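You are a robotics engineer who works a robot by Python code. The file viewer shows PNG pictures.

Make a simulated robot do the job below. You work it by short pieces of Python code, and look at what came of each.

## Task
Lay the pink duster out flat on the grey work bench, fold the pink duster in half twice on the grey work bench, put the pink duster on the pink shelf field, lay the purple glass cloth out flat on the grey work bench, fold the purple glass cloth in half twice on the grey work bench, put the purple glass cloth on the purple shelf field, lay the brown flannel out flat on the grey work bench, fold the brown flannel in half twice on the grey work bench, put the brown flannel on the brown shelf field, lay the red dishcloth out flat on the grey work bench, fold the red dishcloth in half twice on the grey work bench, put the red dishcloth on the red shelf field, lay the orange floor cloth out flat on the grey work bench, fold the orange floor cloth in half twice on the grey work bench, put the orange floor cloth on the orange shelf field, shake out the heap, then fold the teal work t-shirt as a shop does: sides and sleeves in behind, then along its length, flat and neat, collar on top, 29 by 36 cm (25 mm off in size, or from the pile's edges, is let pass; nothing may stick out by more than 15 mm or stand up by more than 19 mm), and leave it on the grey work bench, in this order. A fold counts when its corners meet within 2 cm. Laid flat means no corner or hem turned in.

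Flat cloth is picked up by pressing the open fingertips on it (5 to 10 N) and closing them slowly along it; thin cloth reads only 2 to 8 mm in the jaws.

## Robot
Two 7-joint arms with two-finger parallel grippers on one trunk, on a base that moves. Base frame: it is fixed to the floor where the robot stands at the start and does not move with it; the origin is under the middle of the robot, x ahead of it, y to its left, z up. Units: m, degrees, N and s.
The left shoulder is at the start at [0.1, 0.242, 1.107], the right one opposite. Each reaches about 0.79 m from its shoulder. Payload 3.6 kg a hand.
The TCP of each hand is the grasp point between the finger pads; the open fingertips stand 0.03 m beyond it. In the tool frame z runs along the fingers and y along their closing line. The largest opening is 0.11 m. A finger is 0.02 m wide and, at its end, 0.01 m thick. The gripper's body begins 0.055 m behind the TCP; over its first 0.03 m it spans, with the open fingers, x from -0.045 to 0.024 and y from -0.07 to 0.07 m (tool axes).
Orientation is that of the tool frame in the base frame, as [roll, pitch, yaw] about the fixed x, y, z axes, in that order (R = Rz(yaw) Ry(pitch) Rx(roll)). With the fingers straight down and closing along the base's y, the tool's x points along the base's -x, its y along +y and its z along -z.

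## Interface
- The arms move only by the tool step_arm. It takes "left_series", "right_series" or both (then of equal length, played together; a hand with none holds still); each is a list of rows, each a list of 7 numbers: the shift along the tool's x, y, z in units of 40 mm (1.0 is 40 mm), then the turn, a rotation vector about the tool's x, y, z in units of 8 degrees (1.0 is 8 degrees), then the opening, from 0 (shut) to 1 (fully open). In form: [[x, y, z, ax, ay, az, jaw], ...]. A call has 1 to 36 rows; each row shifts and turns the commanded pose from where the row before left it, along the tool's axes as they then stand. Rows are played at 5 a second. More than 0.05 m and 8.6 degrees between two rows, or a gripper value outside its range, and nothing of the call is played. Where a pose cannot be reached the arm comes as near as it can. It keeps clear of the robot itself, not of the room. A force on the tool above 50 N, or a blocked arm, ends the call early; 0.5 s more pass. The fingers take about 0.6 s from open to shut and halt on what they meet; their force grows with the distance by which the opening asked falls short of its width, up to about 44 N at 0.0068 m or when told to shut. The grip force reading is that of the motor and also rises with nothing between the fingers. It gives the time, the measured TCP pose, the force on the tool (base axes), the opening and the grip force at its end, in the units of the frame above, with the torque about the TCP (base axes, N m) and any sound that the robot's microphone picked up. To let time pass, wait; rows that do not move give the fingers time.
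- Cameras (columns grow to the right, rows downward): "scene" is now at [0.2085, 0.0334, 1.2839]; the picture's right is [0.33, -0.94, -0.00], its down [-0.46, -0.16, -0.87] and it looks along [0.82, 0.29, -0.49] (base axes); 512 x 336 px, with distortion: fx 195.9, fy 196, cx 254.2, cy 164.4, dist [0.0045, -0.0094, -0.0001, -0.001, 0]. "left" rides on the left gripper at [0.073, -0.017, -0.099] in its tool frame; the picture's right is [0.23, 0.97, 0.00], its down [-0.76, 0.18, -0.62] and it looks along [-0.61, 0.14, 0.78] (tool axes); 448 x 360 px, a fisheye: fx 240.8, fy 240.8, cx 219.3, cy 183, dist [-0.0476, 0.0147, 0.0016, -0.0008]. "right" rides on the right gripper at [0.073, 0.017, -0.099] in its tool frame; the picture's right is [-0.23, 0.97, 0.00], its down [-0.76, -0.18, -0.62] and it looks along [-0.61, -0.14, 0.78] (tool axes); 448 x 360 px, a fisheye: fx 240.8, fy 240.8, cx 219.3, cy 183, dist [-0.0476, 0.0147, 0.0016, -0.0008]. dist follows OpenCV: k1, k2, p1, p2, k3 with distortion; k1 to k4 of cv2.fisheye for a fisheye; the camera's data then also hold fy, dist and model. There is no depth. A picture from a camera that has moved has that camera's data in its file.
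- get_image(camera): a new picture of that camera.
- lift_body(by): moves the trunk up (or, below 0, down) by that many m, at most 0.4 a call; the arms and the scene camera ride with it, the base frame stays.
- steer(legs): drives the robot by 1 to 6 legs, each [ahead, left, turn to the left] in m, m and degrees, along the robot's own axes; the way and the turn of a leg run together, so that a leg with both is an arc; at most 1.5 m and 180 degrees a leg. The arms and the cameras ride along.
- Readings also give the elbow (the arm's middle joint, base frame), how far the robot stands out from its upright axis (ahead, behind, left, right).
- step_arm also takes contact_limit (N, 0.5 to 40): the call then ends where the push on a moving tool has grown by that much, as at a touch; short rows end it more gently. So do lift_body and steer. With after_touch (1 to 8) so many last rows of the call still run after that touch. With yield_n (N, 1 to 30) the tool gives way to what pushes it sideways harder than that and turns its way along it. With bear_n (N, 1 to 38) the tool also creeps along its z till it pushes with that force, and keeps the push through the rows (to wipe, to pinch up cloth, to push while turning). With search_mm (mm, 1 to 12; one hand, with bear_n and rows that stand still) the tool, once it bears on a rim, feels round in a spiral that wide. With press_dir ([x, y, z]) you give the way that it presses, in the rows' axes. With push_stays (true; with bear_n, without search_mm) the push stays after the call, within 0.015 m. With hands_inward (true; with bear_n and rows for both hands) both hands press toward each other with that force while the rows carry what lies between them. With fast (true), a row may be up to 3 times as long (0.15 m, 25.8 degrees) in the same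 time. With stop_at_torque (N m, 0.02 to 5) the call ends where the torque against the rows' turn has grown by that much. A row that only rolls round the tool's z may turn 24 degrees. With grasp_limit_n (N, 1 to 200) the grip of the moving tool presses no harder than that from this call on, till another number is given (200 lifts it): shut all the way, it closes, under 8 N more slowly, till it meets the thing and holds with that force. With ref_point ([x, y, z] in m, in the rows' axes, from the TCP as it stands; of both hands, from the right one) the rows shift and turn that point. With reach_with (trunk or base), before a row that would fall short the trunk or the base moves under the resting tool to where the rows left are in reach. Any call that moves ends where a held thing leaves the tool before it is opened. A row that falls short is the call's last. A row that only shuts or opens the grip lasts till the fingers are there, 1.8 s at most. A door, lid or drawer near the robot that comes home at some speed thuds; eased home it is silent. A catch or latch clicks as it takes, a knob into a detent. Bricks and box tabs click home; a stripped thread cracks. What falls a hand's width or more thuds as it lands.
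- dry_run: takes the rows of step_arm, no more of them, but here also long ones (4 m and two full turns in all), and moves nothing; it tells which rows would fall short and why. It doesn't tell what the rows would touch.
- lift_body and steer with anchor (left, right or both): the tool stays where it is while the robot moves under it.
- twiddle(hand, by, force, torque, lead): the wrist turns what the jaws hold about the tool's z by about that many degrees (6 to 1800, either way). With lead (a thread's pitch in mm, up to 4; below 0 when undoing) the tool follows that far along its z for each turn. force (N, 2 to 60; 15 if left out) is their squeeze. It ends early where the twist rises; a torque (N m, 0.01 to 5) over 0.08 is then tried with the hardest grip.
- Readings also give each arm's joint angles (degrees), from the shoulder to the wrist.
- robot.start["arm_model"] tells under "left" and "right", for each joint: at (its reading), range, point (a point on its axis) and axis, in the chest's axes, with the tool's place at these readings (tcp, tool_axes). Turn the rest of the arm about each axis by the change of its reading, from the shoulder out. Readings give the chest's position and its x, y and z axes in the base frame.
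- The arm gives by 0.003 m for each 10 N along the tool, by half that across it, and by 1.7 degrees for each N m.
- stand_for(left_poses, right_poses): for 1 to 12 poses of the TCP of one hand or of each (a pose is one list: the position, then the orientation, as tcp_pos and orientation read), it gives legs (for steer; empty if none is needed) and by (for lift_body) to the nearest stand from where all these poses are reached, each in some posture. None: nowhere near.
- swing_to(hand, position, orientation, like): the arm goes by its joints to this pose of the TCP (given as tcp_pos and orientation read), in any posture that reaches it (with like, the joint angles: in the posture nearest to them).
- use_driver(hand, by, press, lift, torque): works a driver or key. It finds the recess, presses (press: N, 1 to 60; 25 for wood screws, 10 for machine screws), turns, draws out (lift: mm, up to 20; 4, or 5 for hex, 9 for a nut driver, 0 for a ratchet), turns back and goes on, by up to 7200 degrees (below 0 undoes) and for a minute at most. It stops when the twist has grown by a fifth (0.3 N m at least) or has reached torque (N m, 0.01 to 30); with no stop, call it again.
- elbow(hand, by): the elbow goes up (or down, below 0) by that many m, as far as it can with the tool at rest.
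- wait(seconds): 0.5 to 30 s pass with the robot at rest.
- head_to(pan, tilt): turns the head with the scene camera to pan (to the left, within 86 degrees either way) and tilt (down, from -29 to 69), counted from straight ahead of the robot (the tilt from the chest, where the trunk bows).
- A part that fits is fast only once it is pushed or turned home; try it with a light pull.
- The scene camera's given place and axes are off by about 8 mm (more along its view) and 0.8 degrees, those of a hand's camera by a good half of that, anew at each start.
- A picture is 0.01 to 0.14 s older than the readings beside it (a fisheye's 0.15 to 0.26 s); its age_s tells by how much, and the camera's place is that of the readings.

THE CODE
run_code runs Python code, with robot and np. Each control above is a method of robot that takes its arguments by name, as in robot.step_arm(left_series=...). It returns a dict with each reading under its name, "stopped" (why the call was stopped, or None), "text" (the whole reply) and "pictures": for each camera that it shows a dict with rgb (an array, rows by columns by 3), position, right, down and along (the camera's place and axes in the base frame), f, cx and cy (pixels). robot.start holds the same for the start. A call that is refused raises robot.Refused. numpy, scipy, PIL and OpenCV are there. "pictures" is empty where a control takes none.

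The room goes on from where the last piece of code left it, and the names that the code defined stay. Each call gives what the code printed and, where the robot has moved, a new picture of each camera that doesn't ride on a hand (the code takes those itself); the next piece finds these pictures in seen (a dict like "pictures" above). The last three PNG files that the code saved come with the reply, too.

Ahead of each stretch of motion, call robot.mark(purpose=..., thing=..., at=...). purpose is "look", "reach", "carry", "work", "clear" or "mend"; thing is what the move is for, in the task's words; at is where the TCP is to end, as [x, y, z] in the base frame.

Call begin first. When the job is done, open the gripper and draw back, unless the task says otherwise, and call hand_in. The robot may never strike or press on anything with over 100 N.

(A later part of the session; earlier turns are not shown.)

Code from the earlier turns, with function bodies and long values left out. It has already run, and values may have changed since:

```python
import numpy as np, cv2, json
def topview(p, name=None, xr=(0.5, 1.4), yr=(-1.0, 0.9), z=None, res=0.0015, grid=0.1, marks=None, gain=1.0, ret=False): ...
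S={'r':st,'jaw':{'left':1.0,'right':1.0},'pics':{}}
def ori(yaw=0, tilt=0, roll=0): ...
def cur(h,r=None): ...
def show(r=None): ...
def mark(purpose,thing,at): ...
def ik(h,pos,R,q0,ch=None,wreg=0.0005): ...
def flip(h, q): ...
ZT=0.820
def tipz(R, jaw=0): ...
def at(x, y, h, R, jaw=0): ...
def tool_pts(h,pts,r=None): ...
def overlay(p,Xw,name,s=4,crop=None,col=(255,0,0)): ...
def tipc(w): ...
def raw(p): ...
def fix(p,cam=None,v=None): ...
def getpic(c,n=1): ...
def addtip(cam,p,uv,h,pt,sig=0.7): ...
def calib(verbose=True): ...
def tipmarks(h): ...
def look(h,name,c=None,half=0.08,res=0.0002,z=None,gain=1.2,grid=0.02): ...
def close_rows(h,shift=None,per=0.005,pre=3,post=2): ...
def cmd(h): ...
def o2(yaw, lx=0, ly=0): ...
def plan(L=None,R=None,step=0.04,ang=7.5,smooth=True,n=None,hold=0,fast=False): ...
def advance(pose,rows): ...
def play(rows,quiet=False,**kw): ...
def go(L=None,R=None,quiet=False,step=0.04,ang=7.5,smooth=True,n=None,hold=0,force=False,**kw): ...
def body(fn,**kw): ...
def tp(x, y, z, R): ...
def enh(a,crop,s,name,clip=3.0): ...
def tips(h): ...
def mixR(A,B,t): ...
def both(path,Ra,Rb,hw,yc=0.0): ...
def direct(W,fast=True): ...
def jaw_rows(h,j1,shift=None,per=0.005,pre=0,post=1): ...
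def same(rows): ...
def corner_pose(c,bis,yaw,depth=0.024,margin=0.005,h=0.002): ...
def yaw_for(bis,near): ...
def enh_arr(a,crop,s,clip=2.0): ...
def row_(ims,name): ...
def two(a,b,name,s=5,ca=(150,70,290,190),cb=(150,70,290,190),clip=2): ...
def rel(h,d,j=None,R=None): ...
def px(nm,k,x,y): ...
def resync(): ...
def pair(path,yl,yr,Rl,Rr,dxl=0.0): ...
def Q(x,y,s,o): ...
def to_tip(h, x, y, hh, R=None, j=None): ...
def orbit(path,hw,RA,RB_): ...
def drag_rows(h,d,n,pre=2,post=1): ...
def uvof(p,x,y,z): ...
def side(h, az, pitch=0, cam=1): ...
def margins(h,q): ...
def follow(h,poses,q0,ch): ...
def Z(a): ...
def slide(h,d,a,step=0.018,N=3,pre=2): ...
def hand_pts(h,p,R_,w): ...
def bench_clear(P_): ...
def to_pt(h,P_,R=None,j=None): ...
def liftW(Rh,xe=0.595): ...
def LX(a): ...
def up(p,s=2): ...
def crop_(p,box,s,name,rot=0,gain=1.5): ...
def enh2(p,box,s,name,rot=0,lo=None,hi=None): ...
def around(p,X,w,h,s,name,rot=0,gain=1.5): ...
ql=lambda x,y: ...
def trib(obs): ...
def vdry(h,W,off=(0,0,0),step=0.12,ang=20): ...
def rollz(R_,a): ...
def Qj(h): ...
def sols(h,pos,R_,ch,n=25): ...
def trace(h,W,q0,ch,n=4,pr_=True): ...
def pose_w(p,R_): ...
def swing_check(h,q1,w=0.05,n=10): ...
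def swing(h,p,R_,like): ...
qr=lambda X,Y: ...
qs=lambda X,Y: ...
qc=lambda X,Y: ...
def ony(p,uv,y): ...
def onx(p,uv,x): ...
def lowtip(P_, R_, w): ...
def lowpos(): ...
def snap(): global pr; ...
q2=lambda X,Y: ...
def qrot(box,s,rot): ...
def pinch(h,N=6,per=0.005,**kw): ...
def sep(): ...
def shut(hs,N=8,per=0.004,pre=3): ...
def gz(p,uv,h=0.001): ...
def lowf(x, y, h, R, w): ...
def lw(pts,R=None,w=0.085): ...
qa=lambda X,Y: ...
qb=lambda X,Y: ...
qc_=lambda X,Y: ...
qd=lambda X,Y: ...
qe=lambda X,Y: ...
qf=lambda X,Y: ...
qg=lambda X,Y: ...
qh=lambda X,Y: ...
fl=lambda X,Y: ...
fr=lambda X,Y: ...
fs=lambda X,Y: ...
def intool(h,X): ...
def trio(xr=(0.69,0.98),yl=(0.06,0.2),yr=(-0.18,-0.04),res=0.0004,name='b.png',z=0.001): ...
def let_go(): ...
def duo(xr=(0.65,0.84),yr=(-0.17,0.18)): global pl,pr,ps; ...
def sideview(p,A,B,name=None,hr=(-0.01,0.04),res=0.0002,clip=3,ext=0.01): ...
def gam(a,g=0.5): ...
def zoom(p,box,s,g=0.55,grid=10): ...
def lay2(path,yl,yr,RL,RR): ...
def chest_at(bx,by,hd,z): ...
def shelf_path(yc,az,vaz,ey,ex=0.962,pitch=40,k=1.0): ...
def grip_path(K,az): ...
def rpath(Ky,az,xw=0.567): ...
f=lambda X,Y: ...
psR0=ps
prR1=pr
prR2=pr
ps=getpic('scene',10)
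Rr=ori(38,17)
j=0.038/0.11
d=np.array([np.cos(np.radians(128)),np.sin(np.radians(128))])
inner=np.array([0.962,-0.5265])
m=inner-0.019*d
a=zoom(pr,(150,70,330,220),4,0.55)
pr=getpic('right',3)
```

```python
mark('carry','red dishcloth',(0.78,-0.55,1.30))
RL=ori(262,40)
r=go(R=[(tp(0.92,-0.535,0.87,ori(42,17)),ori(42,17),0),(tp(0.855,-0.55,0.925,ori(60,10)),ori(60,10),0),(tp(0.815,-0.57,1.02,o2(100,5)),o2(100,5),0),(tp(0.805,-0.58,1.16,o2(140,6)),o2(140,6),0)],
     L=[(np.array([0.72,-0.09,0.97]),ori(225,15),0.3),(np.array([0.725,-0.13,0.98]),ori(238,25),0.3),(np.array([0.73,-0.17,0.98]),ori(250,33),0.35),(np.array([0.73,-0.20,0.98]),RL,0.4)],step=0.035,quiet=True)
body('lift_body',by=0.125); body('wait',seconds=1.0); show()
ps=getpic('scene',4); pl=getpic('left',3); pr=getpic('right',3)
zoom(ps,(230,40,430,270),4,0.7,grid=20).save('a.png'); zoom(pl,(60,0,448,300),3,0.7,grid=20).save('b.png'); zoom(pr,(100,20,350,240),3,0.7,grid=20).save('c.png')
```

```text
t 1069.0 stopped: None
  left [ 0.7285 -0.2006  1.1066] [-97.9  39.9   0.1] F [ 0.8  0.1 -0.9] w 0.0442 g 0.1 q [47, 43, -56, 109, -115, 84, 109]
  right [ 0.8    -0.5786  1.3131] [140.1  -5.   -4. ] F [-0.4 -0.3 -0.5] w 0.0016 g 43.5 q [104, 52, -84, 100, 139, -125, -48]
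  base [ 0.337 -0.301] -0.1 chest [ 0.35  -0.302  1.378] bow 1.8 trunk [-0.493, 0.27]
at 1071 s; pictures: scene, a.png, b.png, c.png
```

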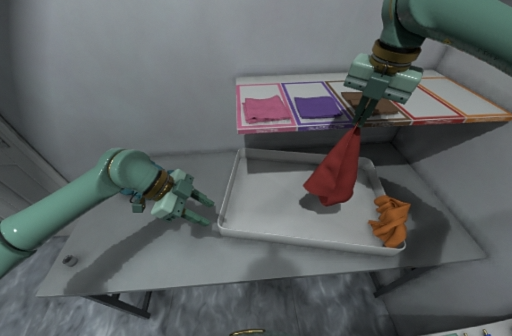

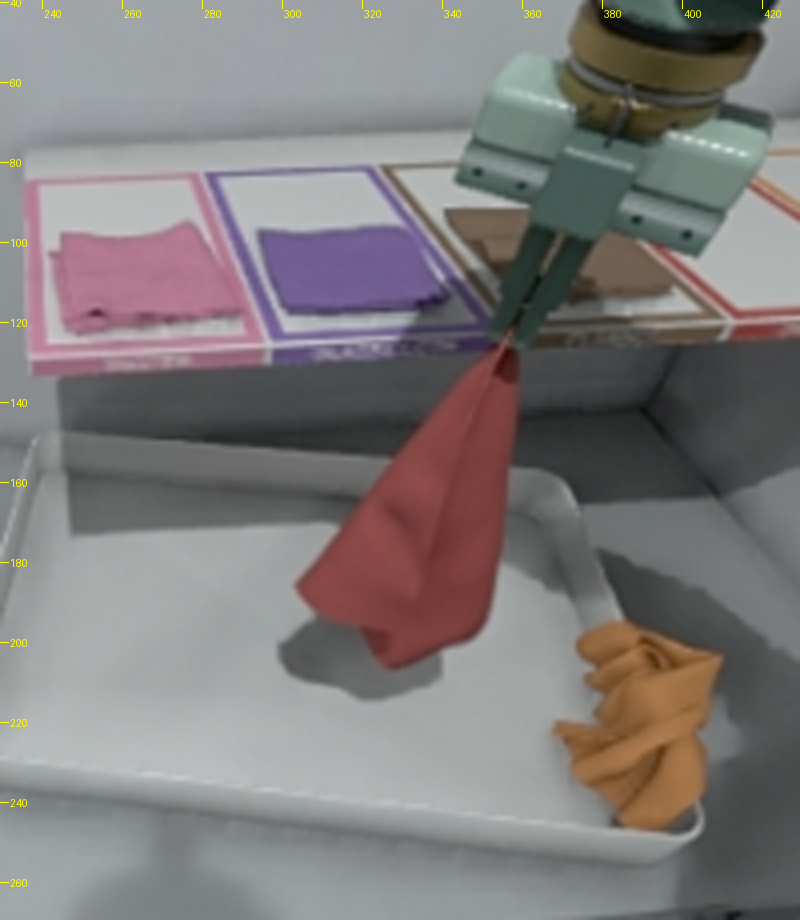

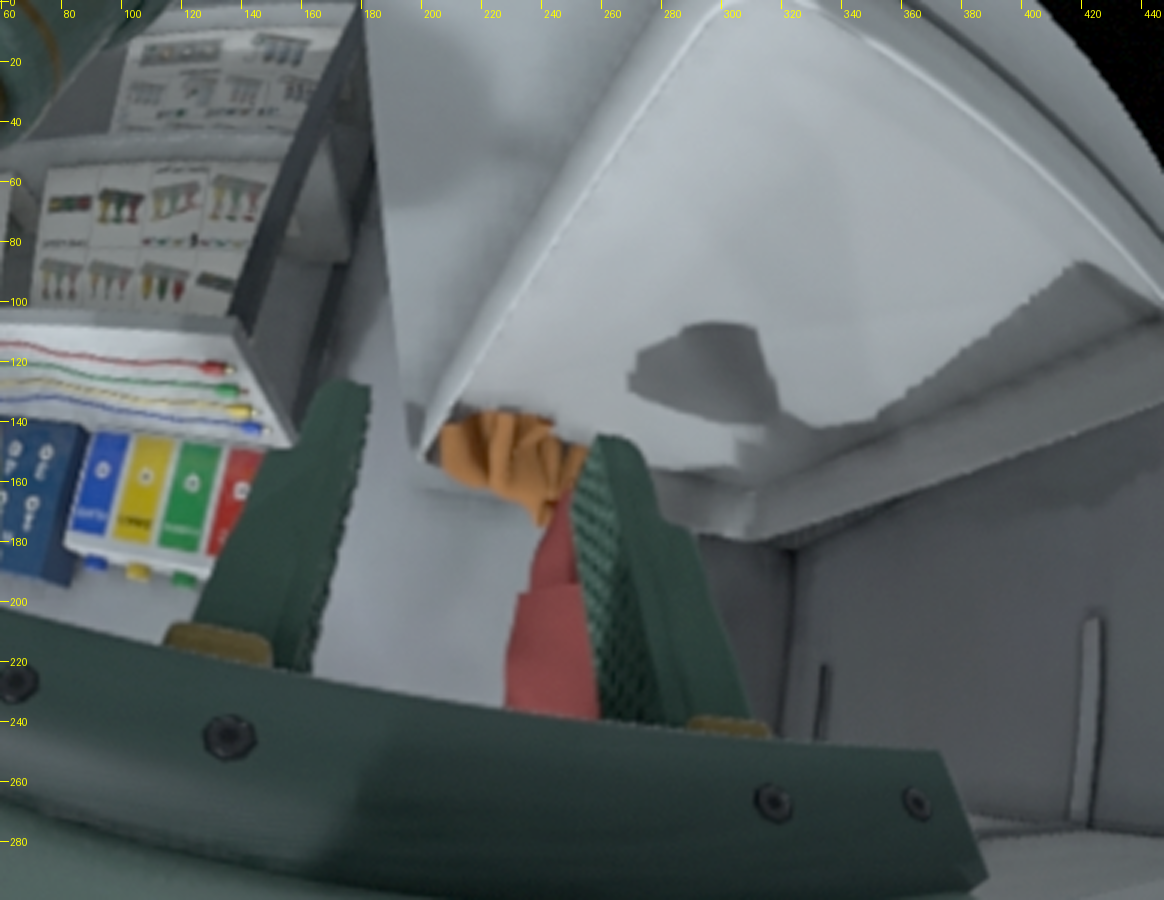

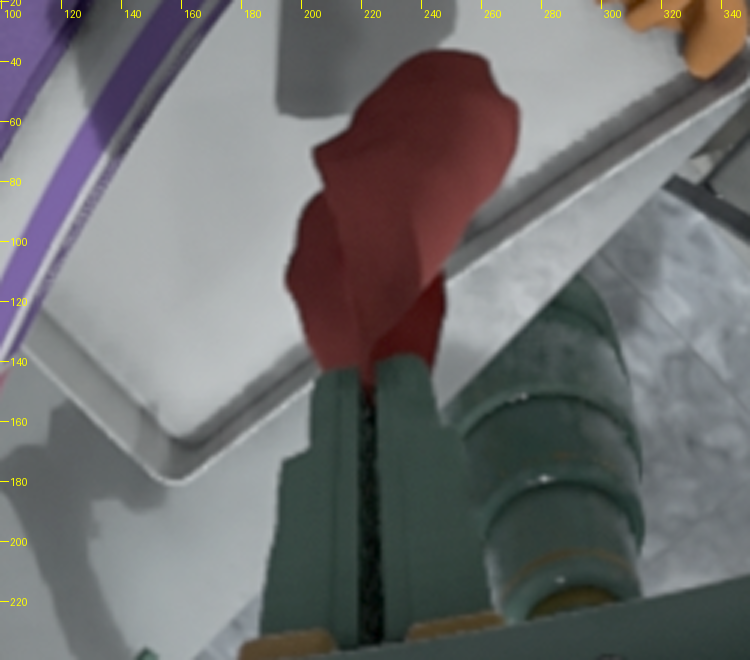

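```python
ps=getpic('scene',10); pl=getpic('left',6); pr=getpic('right',8)
enh_arr(ps['rgb'],(290,115,370,215),11,3).save('a.png'); zoom(ps,(290,115,370,215),11,0.6).save('b.png')
row_([zoom(pl,(210,140,280,245),8,0.6),zoom(pr,(180,25,285,150),7,0.5)],'c.png')
print(trib([(pl,(232,197)),(ps,(319.5,197))]),trib([(pr,(204,69)),(ps,(303,186))]))
```

```text
(array([ 0.7613, -0.5288,  1.062 ]), array([1. , 0.7])) (array([ 0.8685, -0.5411,  0.9663]), array([9. , 4.8]))
at 1072 s; pictures: a.png, b.png, c.png
```

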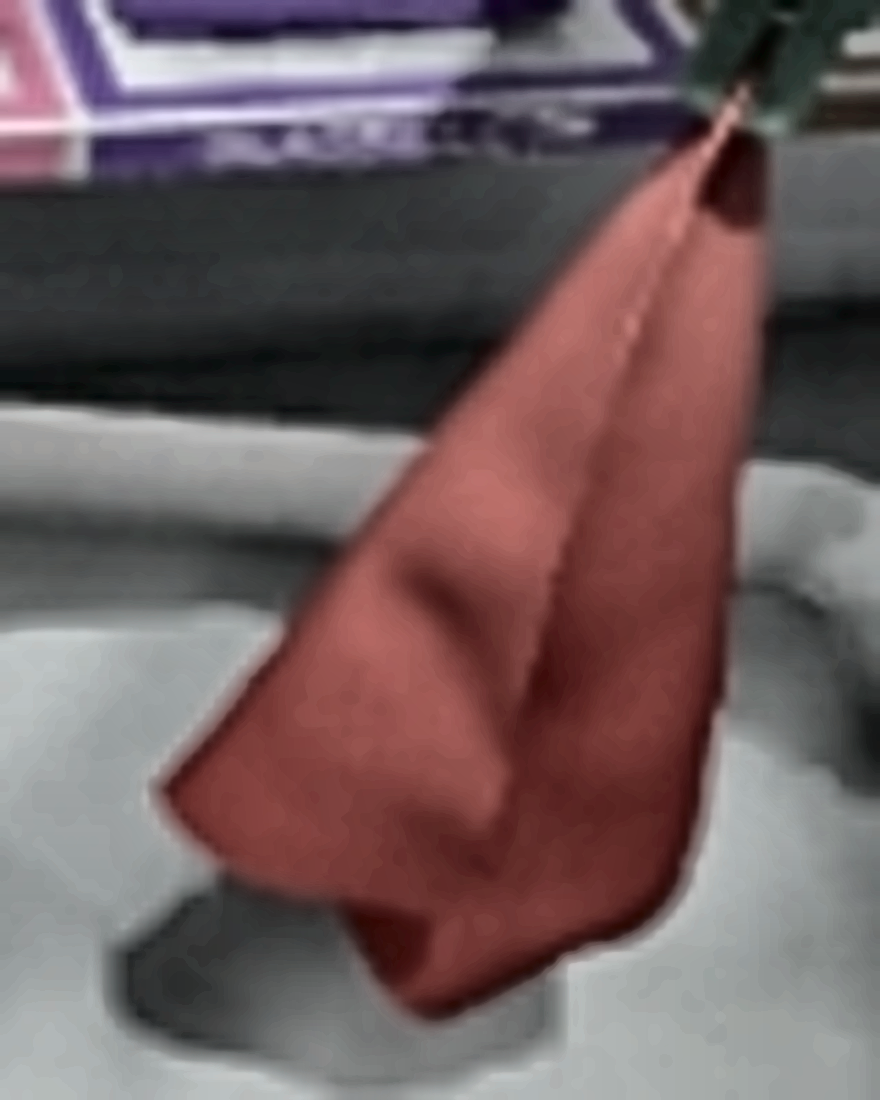

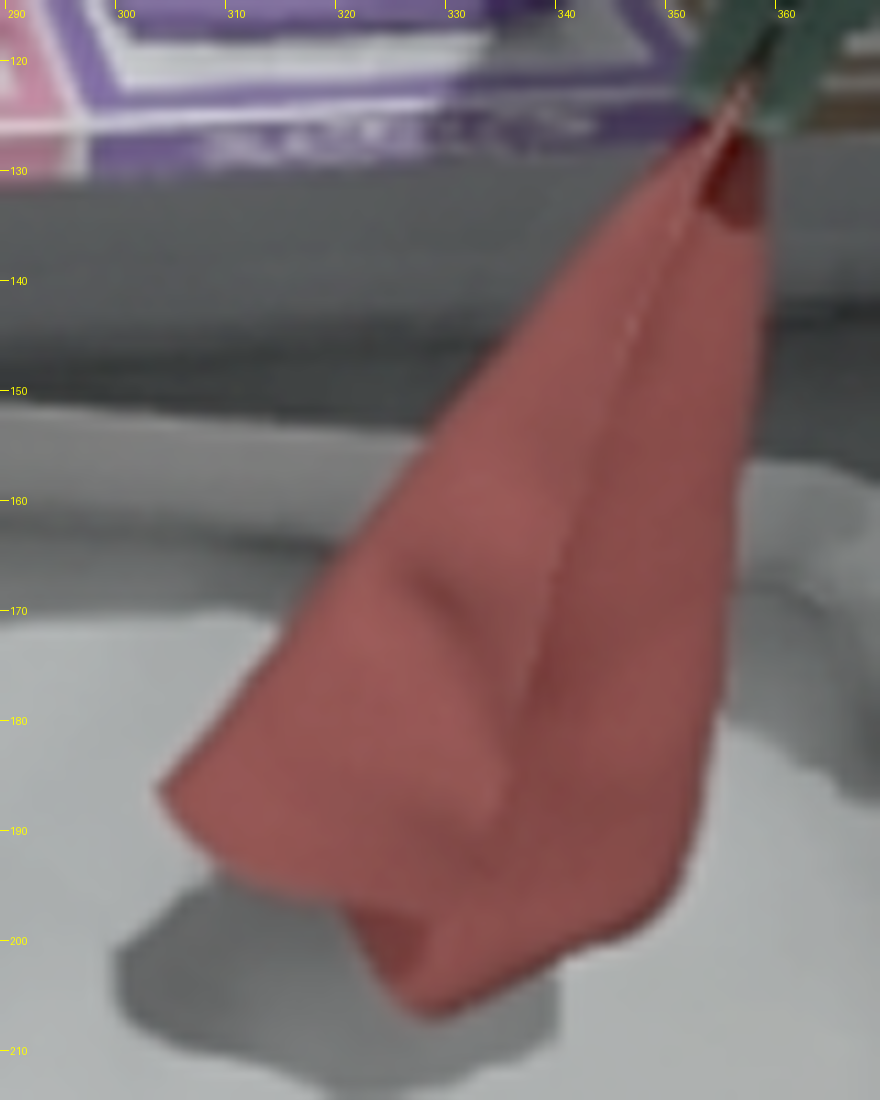

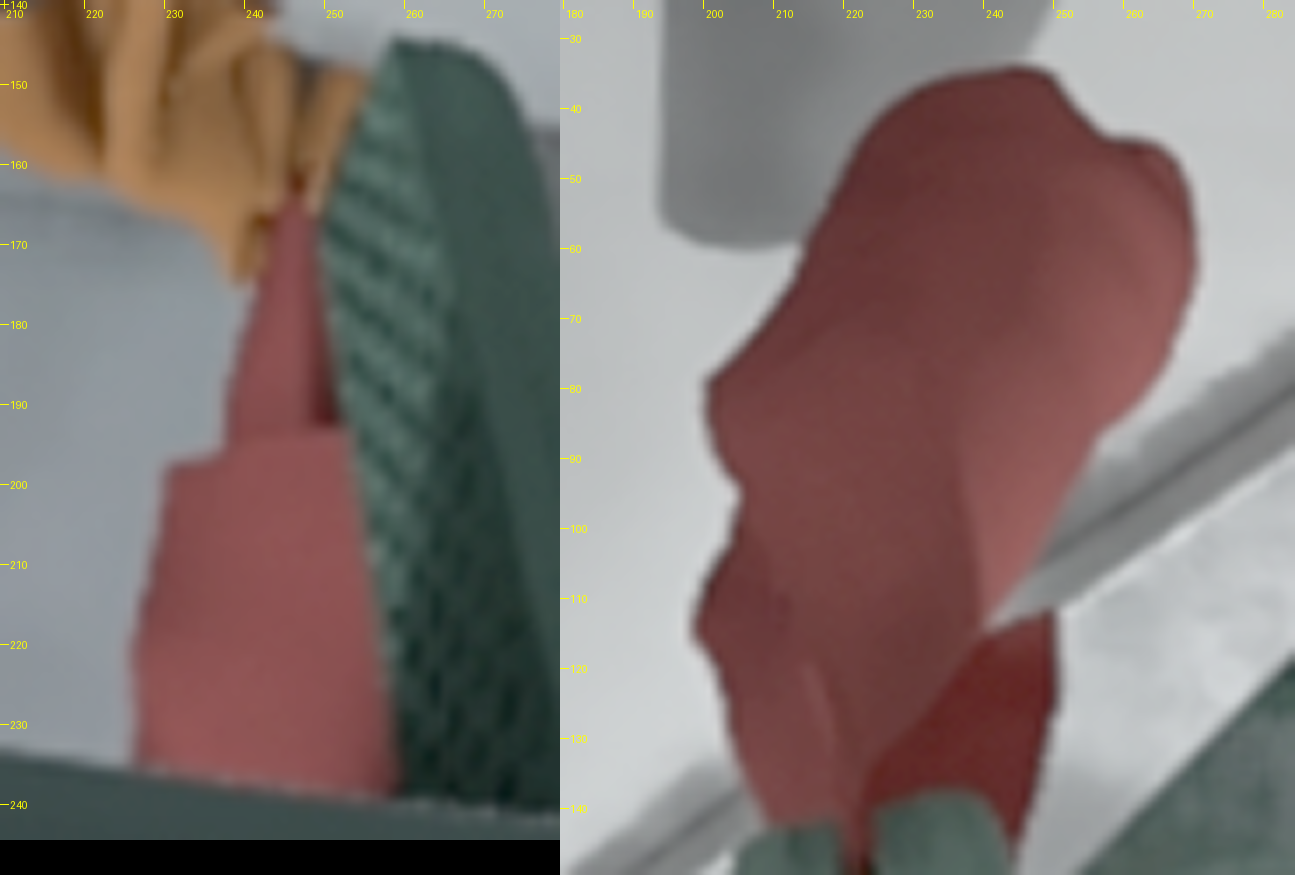

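```python
print(trib([(pl,(230,197.5)),(pr,(250,112))]),tips('right'))
Rr=o2(60,4,4); RL=ori(268,66)
W=dict(R=[(tp(0.76,-0.53,1.285,o2(100,5,2)),o2(100,5,2),0),(tp(0.70,-0.46,1.285,Rr),Rr,0)],L=[(np.array([0.72,-0.22,1.095]),ori(265,53),0.45),(tp(0.70,-0.285,1.06,RL),RL,0.5)])
mark('reach','red dishcloth',[0.70,-0.40,1.06])
go(**W,step=0.02,ang=5,hold=8); body('head_to',pan=-15,tilt=52)
ps=getpic('scene',4); pl=getpic('left',3); pr=getpic('right',3)
zoom(ps,(150,60,380,300),4,0.7,grid=20).save('a.png'); zoom(pl,(100,40,350,260),4,0.7,grid=20).save('b.png'); zoom(pr,(130,10,330,200),4,0.6,grid=20).save('c.png')
```

```text
(array([ 0.7577, -0.5611,  1.0573]), array([0.2, 0.3])) [ 0.8033379  -0.57862343  1.28328696]
t 1076.7 stopped: None
  left [ 0.7024 -0.2568  1.0725] [-91.8  66.   -0.2] F [-0.5  0.4 -0.3] w 0.0551 g 0.0 q [25, 37, -45, 106, -100, 63, 100]
  right [ 0.697  -0.4627  1.3152] [60.   5.2 -1.2] F [ 0.5 -0.5  0.1] w 0.0016 g 43.5 q [123, 44, -101, 120, 144, -101, 45]
  base [ 0.337 -0.301] -0.1 chest [ 0.349 -0.302  1.378] bow 1.8 trunk [-0.493, 0.27]
at 1080 s; pictures: scene, a.png, b.png, c.png
```

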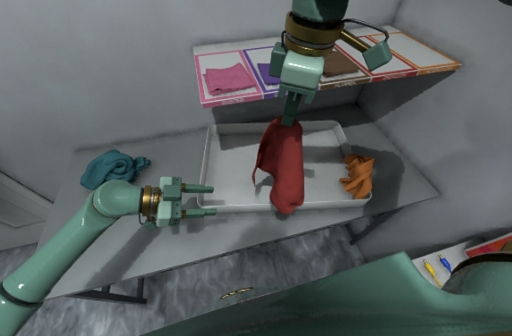

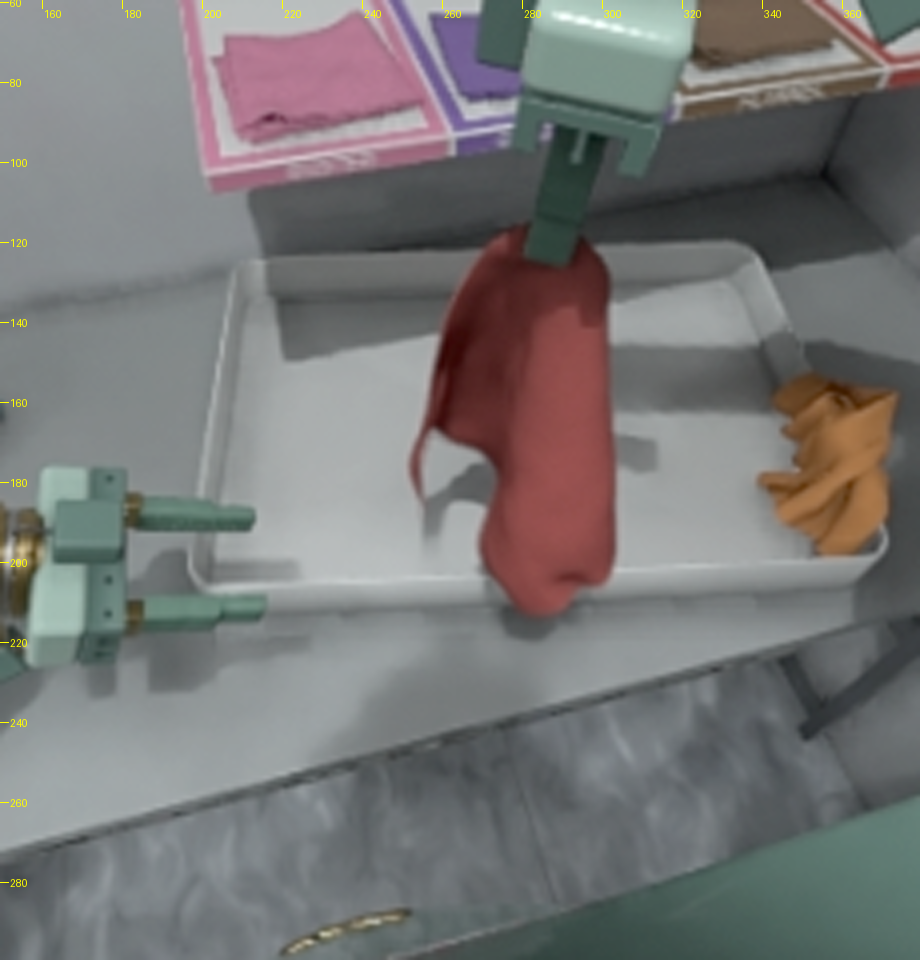

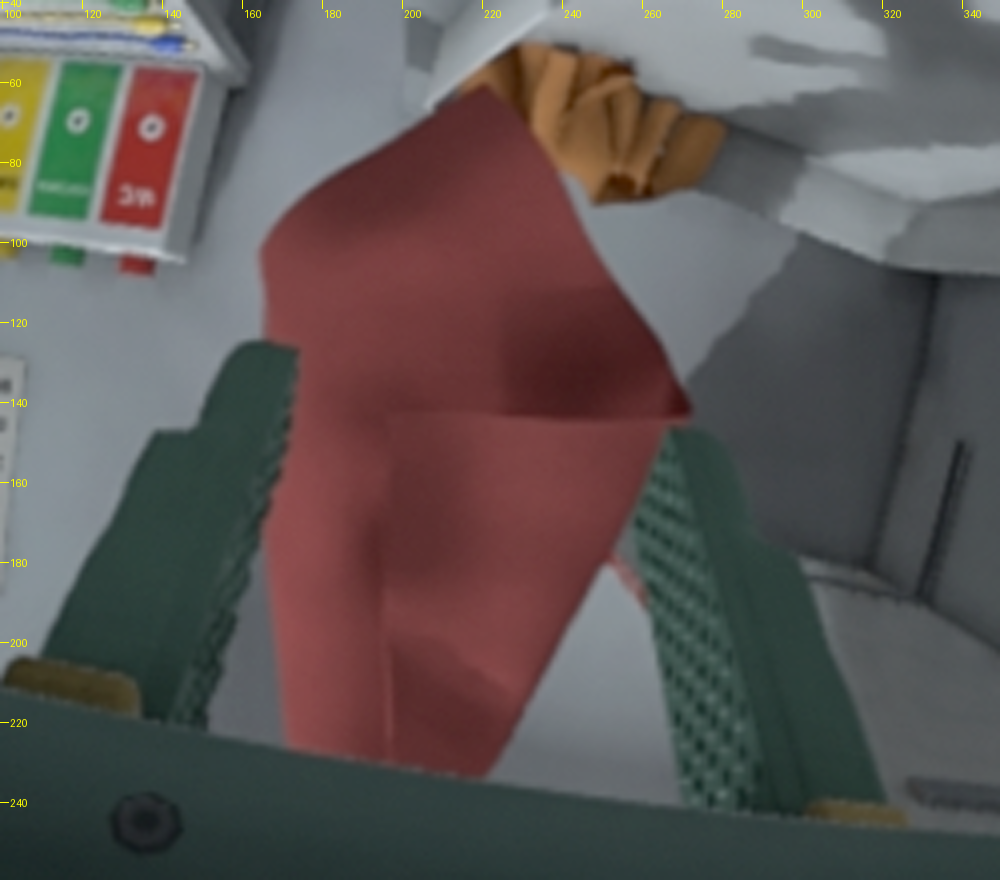

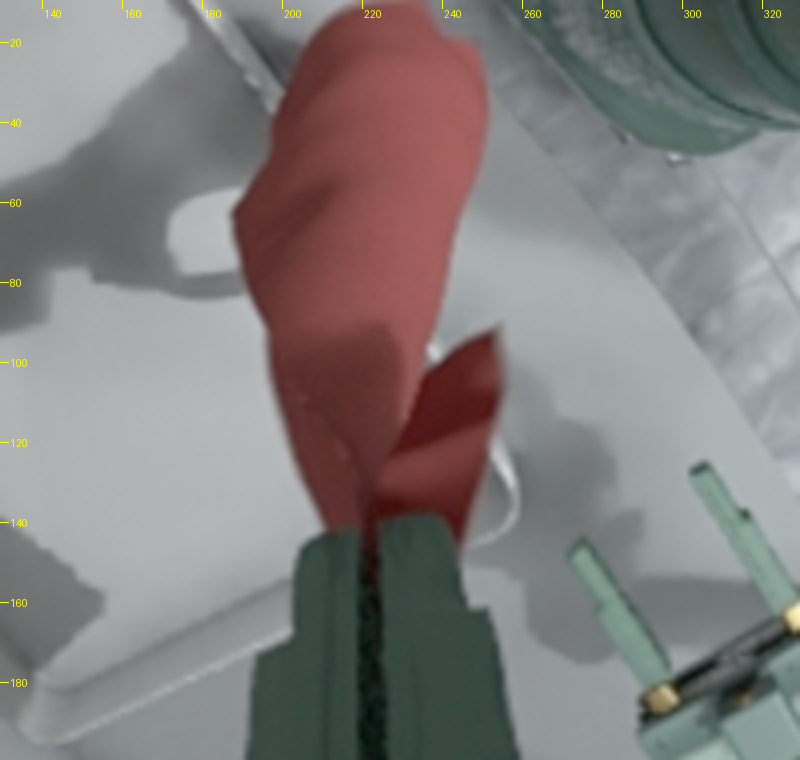

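```python
body('wait',seconds=1.0)
ps=getpic('scene',4); pl=getpic('left',3); pr=getpic('right',3)
row_([zoom(ps,(235,105,320,225),6,0.7),zoom(pl,(150,50,290,240),4,0.7),zoom(pr,(175,0,275,160),5,0.6)],'a.png')
print(trib([(pl,(196,142)),(pr,(254,91)),(ps,(255.5,187))]))
```

```text
(array([ 0.6918, -0.3966,  1.0747]), array([9. , 0.4, 3.4]))
at 1082 s; pictures: scene, a.png
```

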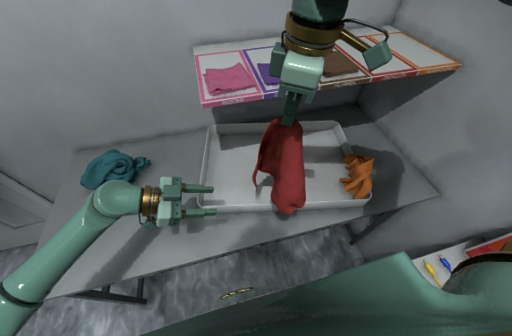

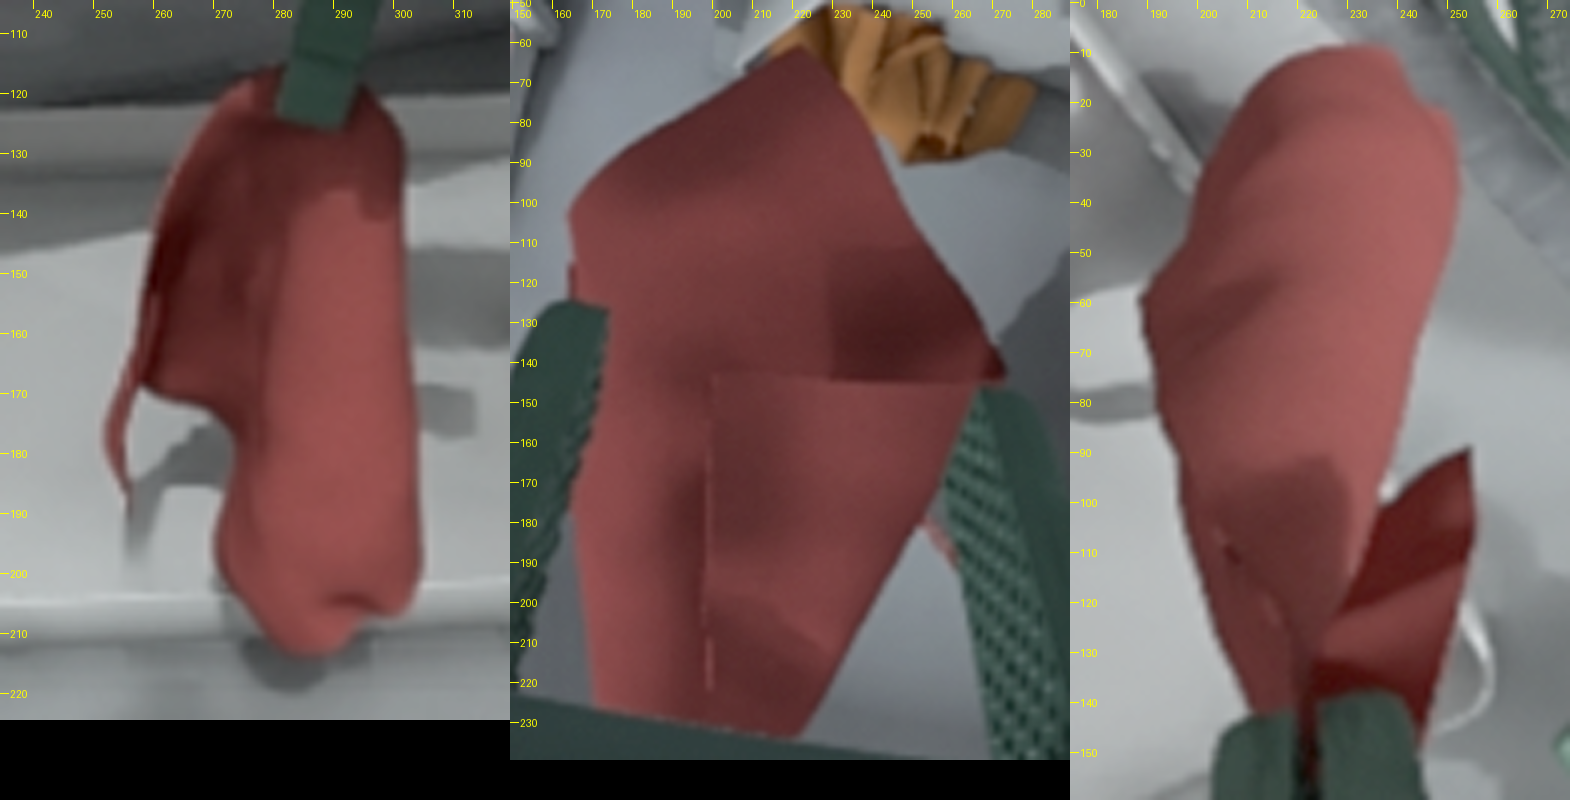

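```python
print(trib([(pl,(200,143)),(pr,(254.5,89.5))]),trib([(pl,(200,143)),(ps,(255.5,187.5))]),trib([(pr,(254.5,89.5)),(ps,(255.5,187.5))]))
Rr=o2(-15,4,4)
W=dict(R=[(tp(0.675,-0.455,1.285,o2(22,4,4)),o2(22,4,4),0),(tp(0.655,-0.44,1.285,Rr),Rr,0)])
go(**W,step=0.02,ang=5,hold=10)
ps=getpic('scene',4); pl=getpic('left',3); pr=getpic('right',3)
row_([zoom(ps,(225,105,330,245),5,0.7),zoom(pl,(130,30,300,240),4,0.7),zoom(pr,(165,0,285,160),4,0.6)],'a.png')
```

```text
(array([ 0.6894, -0.3962,  1.0704]), array([1.5, 1. ])) (array([ 0.6936, -0.3968,  1.0736]), array([6.3, 2.5])) (array([ 0.6925, -0.3978,  1.0823]), array([2.7, 1.6]))
t 1086.9 stopped: None
  left [ 0.7024 -0.2568  1.0725] [-91.8  66.   -0.2] F [0.6 0.4 0. ] w 0.0551 g 0.0 q [25, 37, -45, 106, -100, 63, 100]
  right [ 0.6533 -0.4405  1.3158] [-15.3   2.7   4.8] F [-0.  -0.6 -0.3] w 0.0016 g 44.2 q [140, 39, -116, 128, 145, -83, 116]
  base [ 0.337 -0.301] -0.1 chest [ 0.349 -0.301  1.38 ] bow 1.8 trunk [-0.493, 0.27]
at 1088 s; pictures: scene, a.png
```

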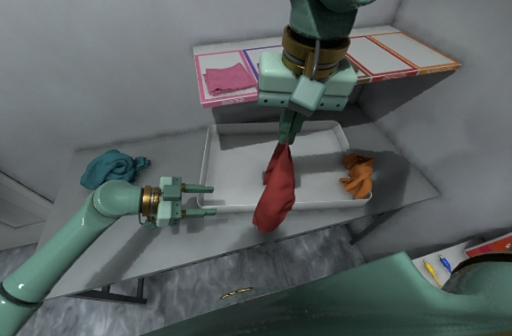

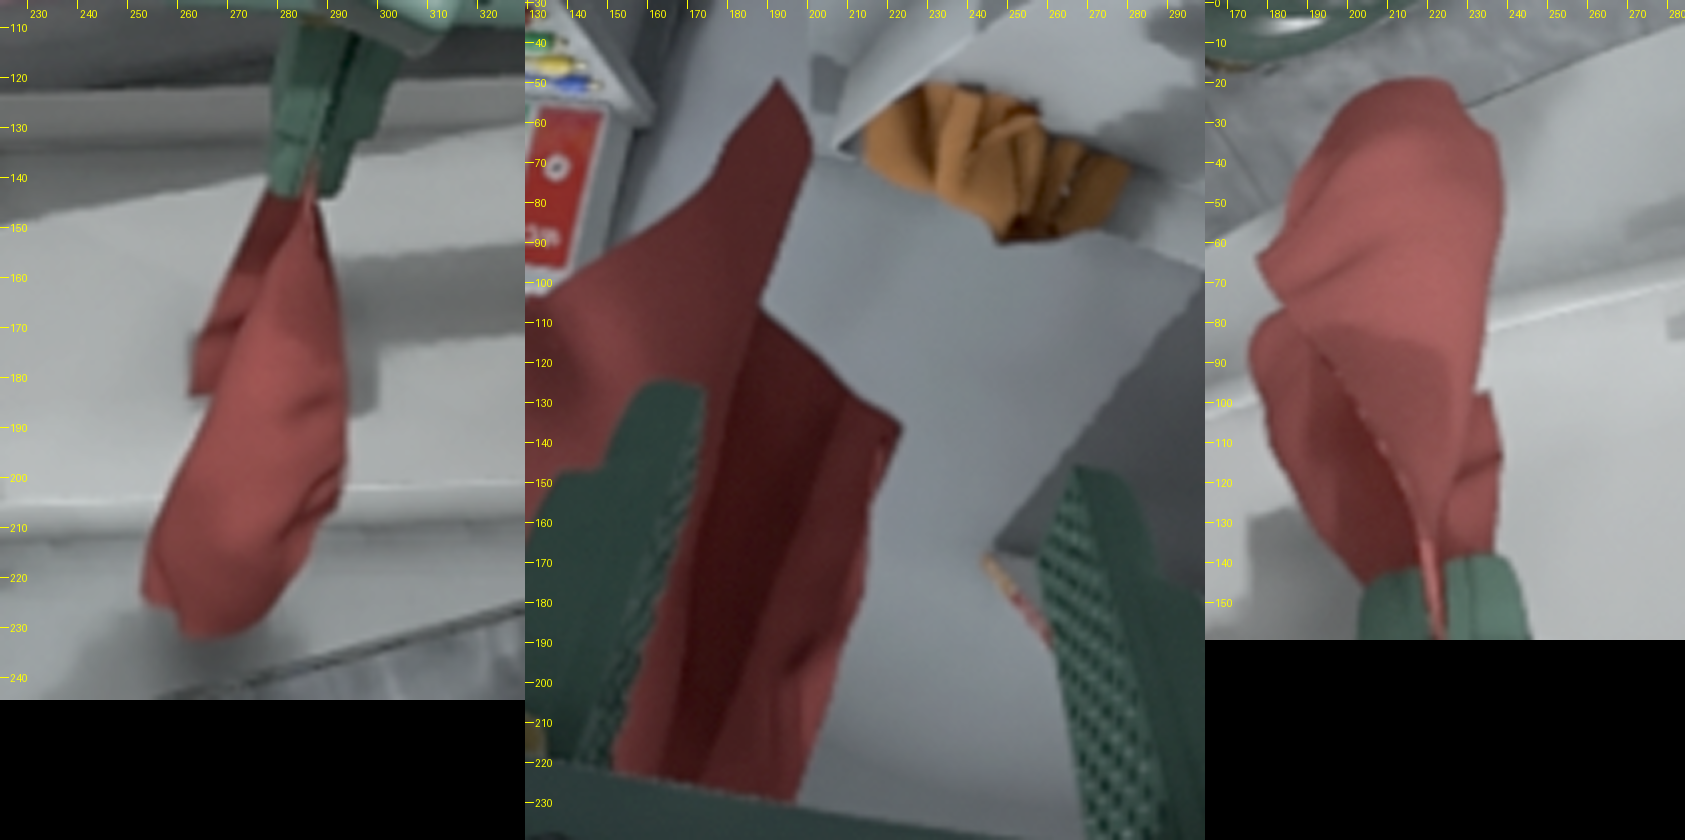

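```python
pl=getpic('left',6); pr=getpic('right',4); ps=getpic('scene',4)
X,e=trib([(pr,(235.5,97)),(ps,(262.5,184))]); print(X,e,uvof(pl,*X))
for uv in((219,139),(223,136),(217,142)): print(uv,trib([(pr,(235.5,97)),(pl,uv)]))
row_([zoom(pl,(180,105,240,215),9,0.6),zoom(pr,(215,85,250,145),10,0.6),zoom(ps,(252,160,285,195),14,0.6)],'a.png')
```

```text
[ 0.7112 -0.4201  1.0658] [0.3 0.2] [221.06946103 141.46373315]
(219, 139) (array([ 0.7098, -0.4206,  1.0641]), array([1.1, 1.4]))
(223, 136) (array([ 0.7127, -0.4206,  1.0594]), array([0.4, 0.6]))
(217, 142) (array([ 0.7083, -0.4205,  1.068 ]), array([1.1, 1.4]))
at 1088 s; pictures: a.png
```

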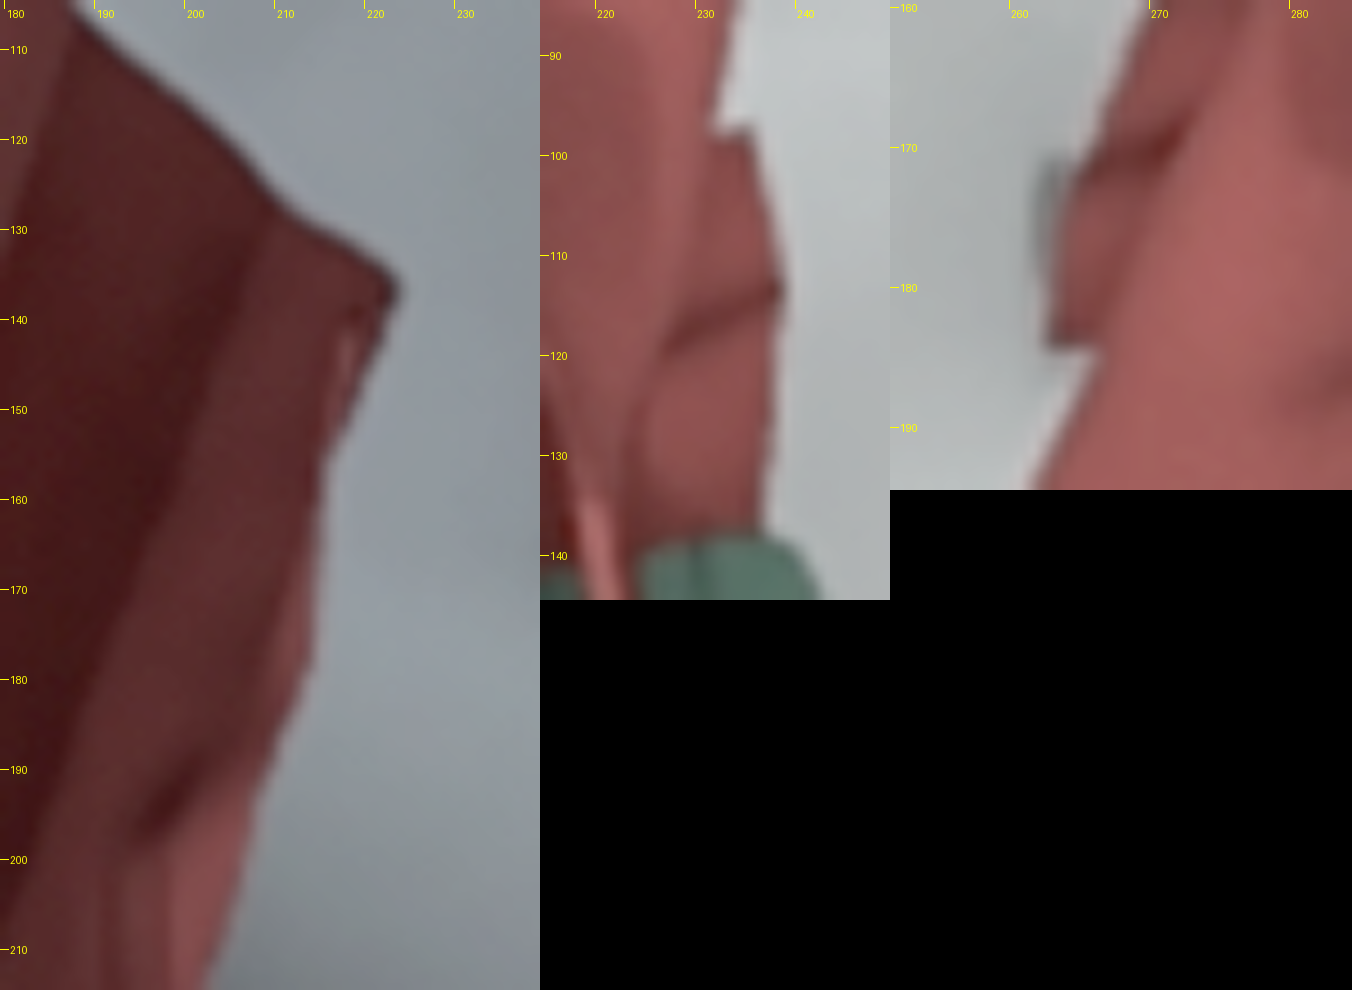

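```python
G=np.array([0.709,-0.4415,1.070]); RL=ori(265,72); d=RL[:,2]
mark('reach','red dishcloth',tp(*G,RL))
go(L=[to_pt('left',G-0.06*d,RL,0.42),to_pt('left',G,RL,0.42)],step=0.025,hold=1)
ps=getpic('scene',3); pl=getpic('left',3); pr=getpic('right',3)
row_([zoom(ps,(215,125,320,245),5,0.7),zoom(pl,(150,70,300,240),5,0.6),zoom(pr,(195,50,285,160),5,0.6)],'a.png')
```

```text
t 1090.0 stopped: None
  left [ 0.7104 -0.4149  1.0821] [-95.1  72.   -0.3] F [ 0.6 -0.2 -0.4] w 0.047 g 0.0 q [32, 13, -54, 90, -106, 58, 104]
  right [ 0.6532 -0.4404  1.3158] [-15.3   2.7   4.8] F [ 1.  -0.6  0.2] w 0.0016 g 44.1 q [140, 39, -116, 128, 145, -83, 116]
  base [ 0.337 -0.301] -0.1 chest [ 0.349 -0.301  1.38 ] bow 1.8 trunk [-0.493, 0.27]
at 1090 s; pictures: scene, a.png
```

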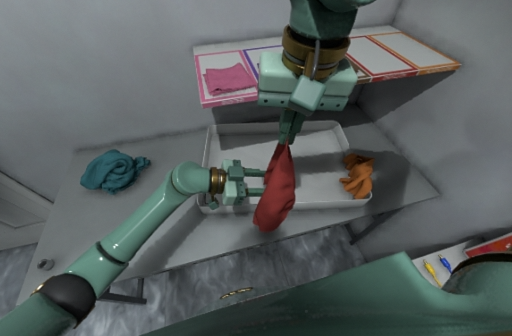

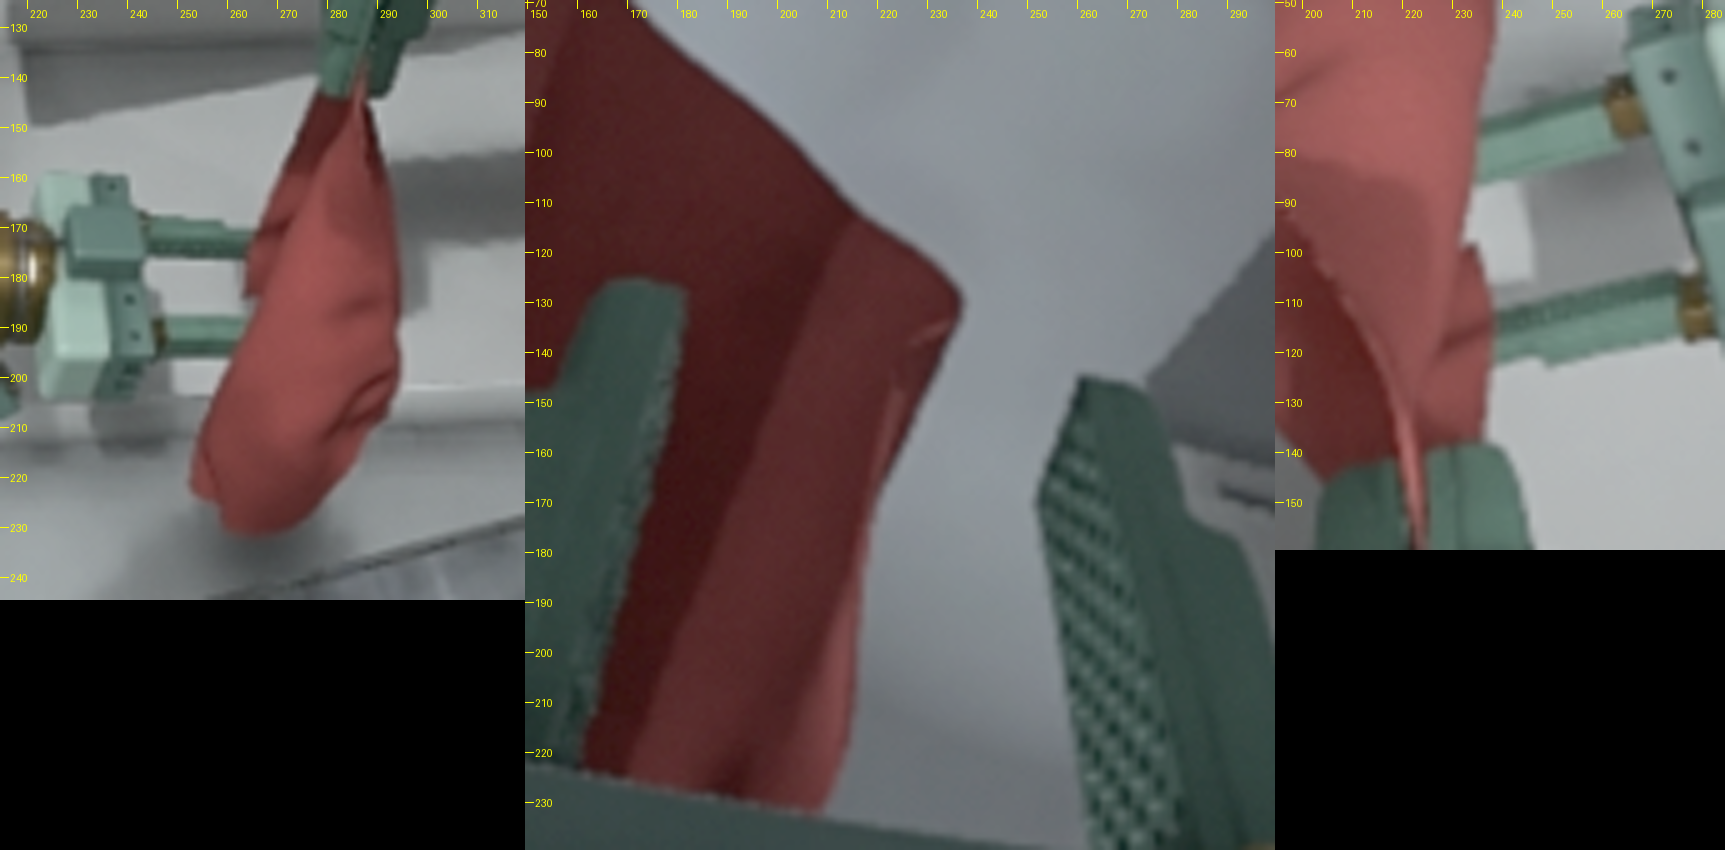

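```python
X,e=trib([(pl,(223.5,147)),(pr,(235.3,98))]); print(X,e,intool('left',X))
it=intool('left',X)
sh=cur('left')[1]@np.array([np.clip(it[0]-0.007,-0.008,0.008),0,np.clip(it[2]+0.021,-0.006,0.006)]); print(sh)
play({'left':close_rows('left',shift=tuple(sh),per=0.009,pre=0,post=3)})
print(sep(),tips('left'),tips('right'))
pl=getpic('left',3); zoom(pl,(150,70,300,240),5,0.6).save('a.png')
```

```text
[ 0.7107 -0.4214  1.0662] [2.7 0.9] [ 0.0131  0.0009 -0.0189]
[-2.09248350e-05 -1.10766058e-04 -6.45037154e-03]
t 1091.7 stopped: None
  left [ 0.7105 -0.4132  1.0736] [-94.8  72.   -0.6] F [-0.6 -0.2  1.1] w 0.0014 g 43.7 q [32, 13, -54, 89, -105, 58, 102]
  right [ 0.6532 -0.4406  1.3157] [-15.3   2.6   4.9] F [ 0.9 -0.1 -0.7] w 0.0016 g 44.2 q [140, 39, -116, 128, 145, -83, 116]
  base [ 0.337 -0.301] -0.1 chest [ 0.349 -0.302  1.38 ] bow 1.8 trunk [-0.493, 0.27]
0.2276985846257996 [ 0.70780383 -0.44163569  1.06433   ] [ 0.65517346 -0.43850092  1.28584041]
at 1092 s; pictures: scene, a.png
```

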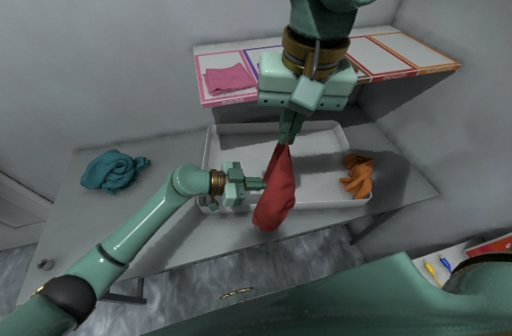

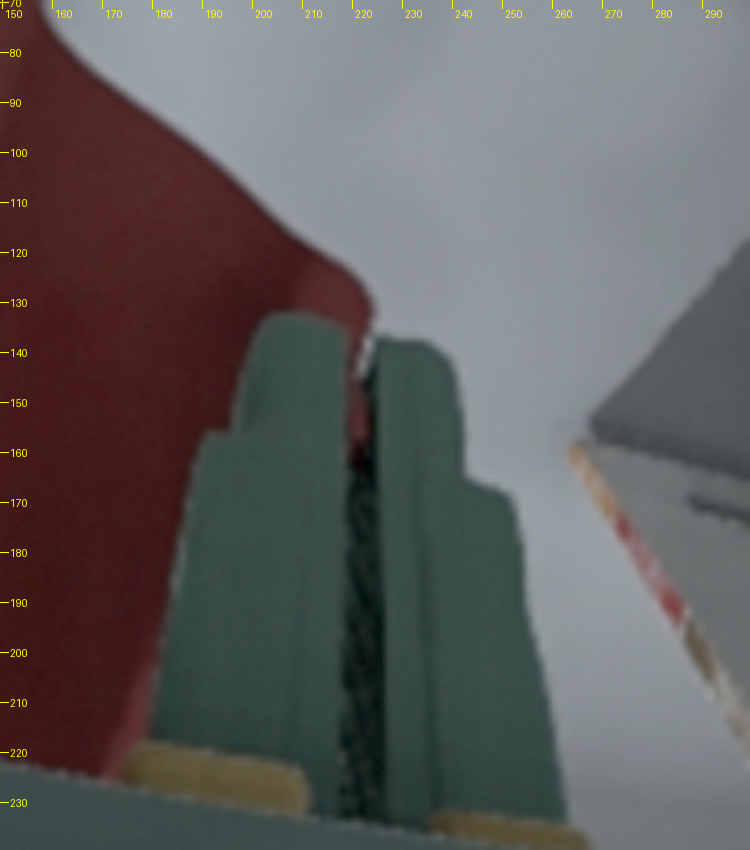

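```python
RlH=o2(270,-4,-8); RrH=o2(88,-4,8)
C0=(tips('left')+tips('right'))/2; d0=(tips('left')-tips('right')); d0/=np.linalg.norm(d0)
Lw=[];Rw=[]
for t in(0.25,0.5,0.75,1.0):
    c=C0*(1-t)+np.array([0.655,-0.255,1.17])*t
    a=t*np.pi/2; d=d0*np.cos(a)+np.array([0,1,0])*np.sin(a); d*=0.110/np.linalg.norm(d)
    Rl_=mixR(cmd('left')[1],RlH,t); Rr_=mixR(cmd('right')[1],RrH,t)
    Lw.append((tp(*(c+d),Rl_),Rl_,0)); Rw.append((tp(*(c-d),Rr_),Rr_,0))
mark('carry','red dishcloth',[0.9,-0.10,0.86])
go(L=Lw,R=Rw,step=0.03,hold=3)
ps=getpic('scene',3); pl=getpic('left',3); pr=getpic('right',3)
zoom(ps,(100,80,330,300),4,0.7,grid=20).save('a.png')
row_([zoom(pl,(110,10,330,240),3,0.6,grid=20),zoom(pr,(110,10,330,240),3,0.6,grid=20)],'b.png')
```

```text
t 1096.5 stopped: None
  left [ 0.6592 -0.1395  1.2003] [-90.    8.4  -4. ] F [-0.4  0.2 -0.7] w 0.0014 g 44.3 q [75, 49, -69, 130, -127, 118, 130]
  right [ 0.6566 -0.368   1.2002] [87.6  7.8  4.6] F [ 0.  -0.3 -0.3] w 0.0016 g 44.2 q [102, 31, -99, 123, 126, -88, 28]
  base [ 0.337 -0.301] -0.1 chest [ 0.349 -0.301  1.38 ] bow 1.8 trunk [-0.493, 0.27]
at 1098 s; pictures: scene, a.png, b.png
```

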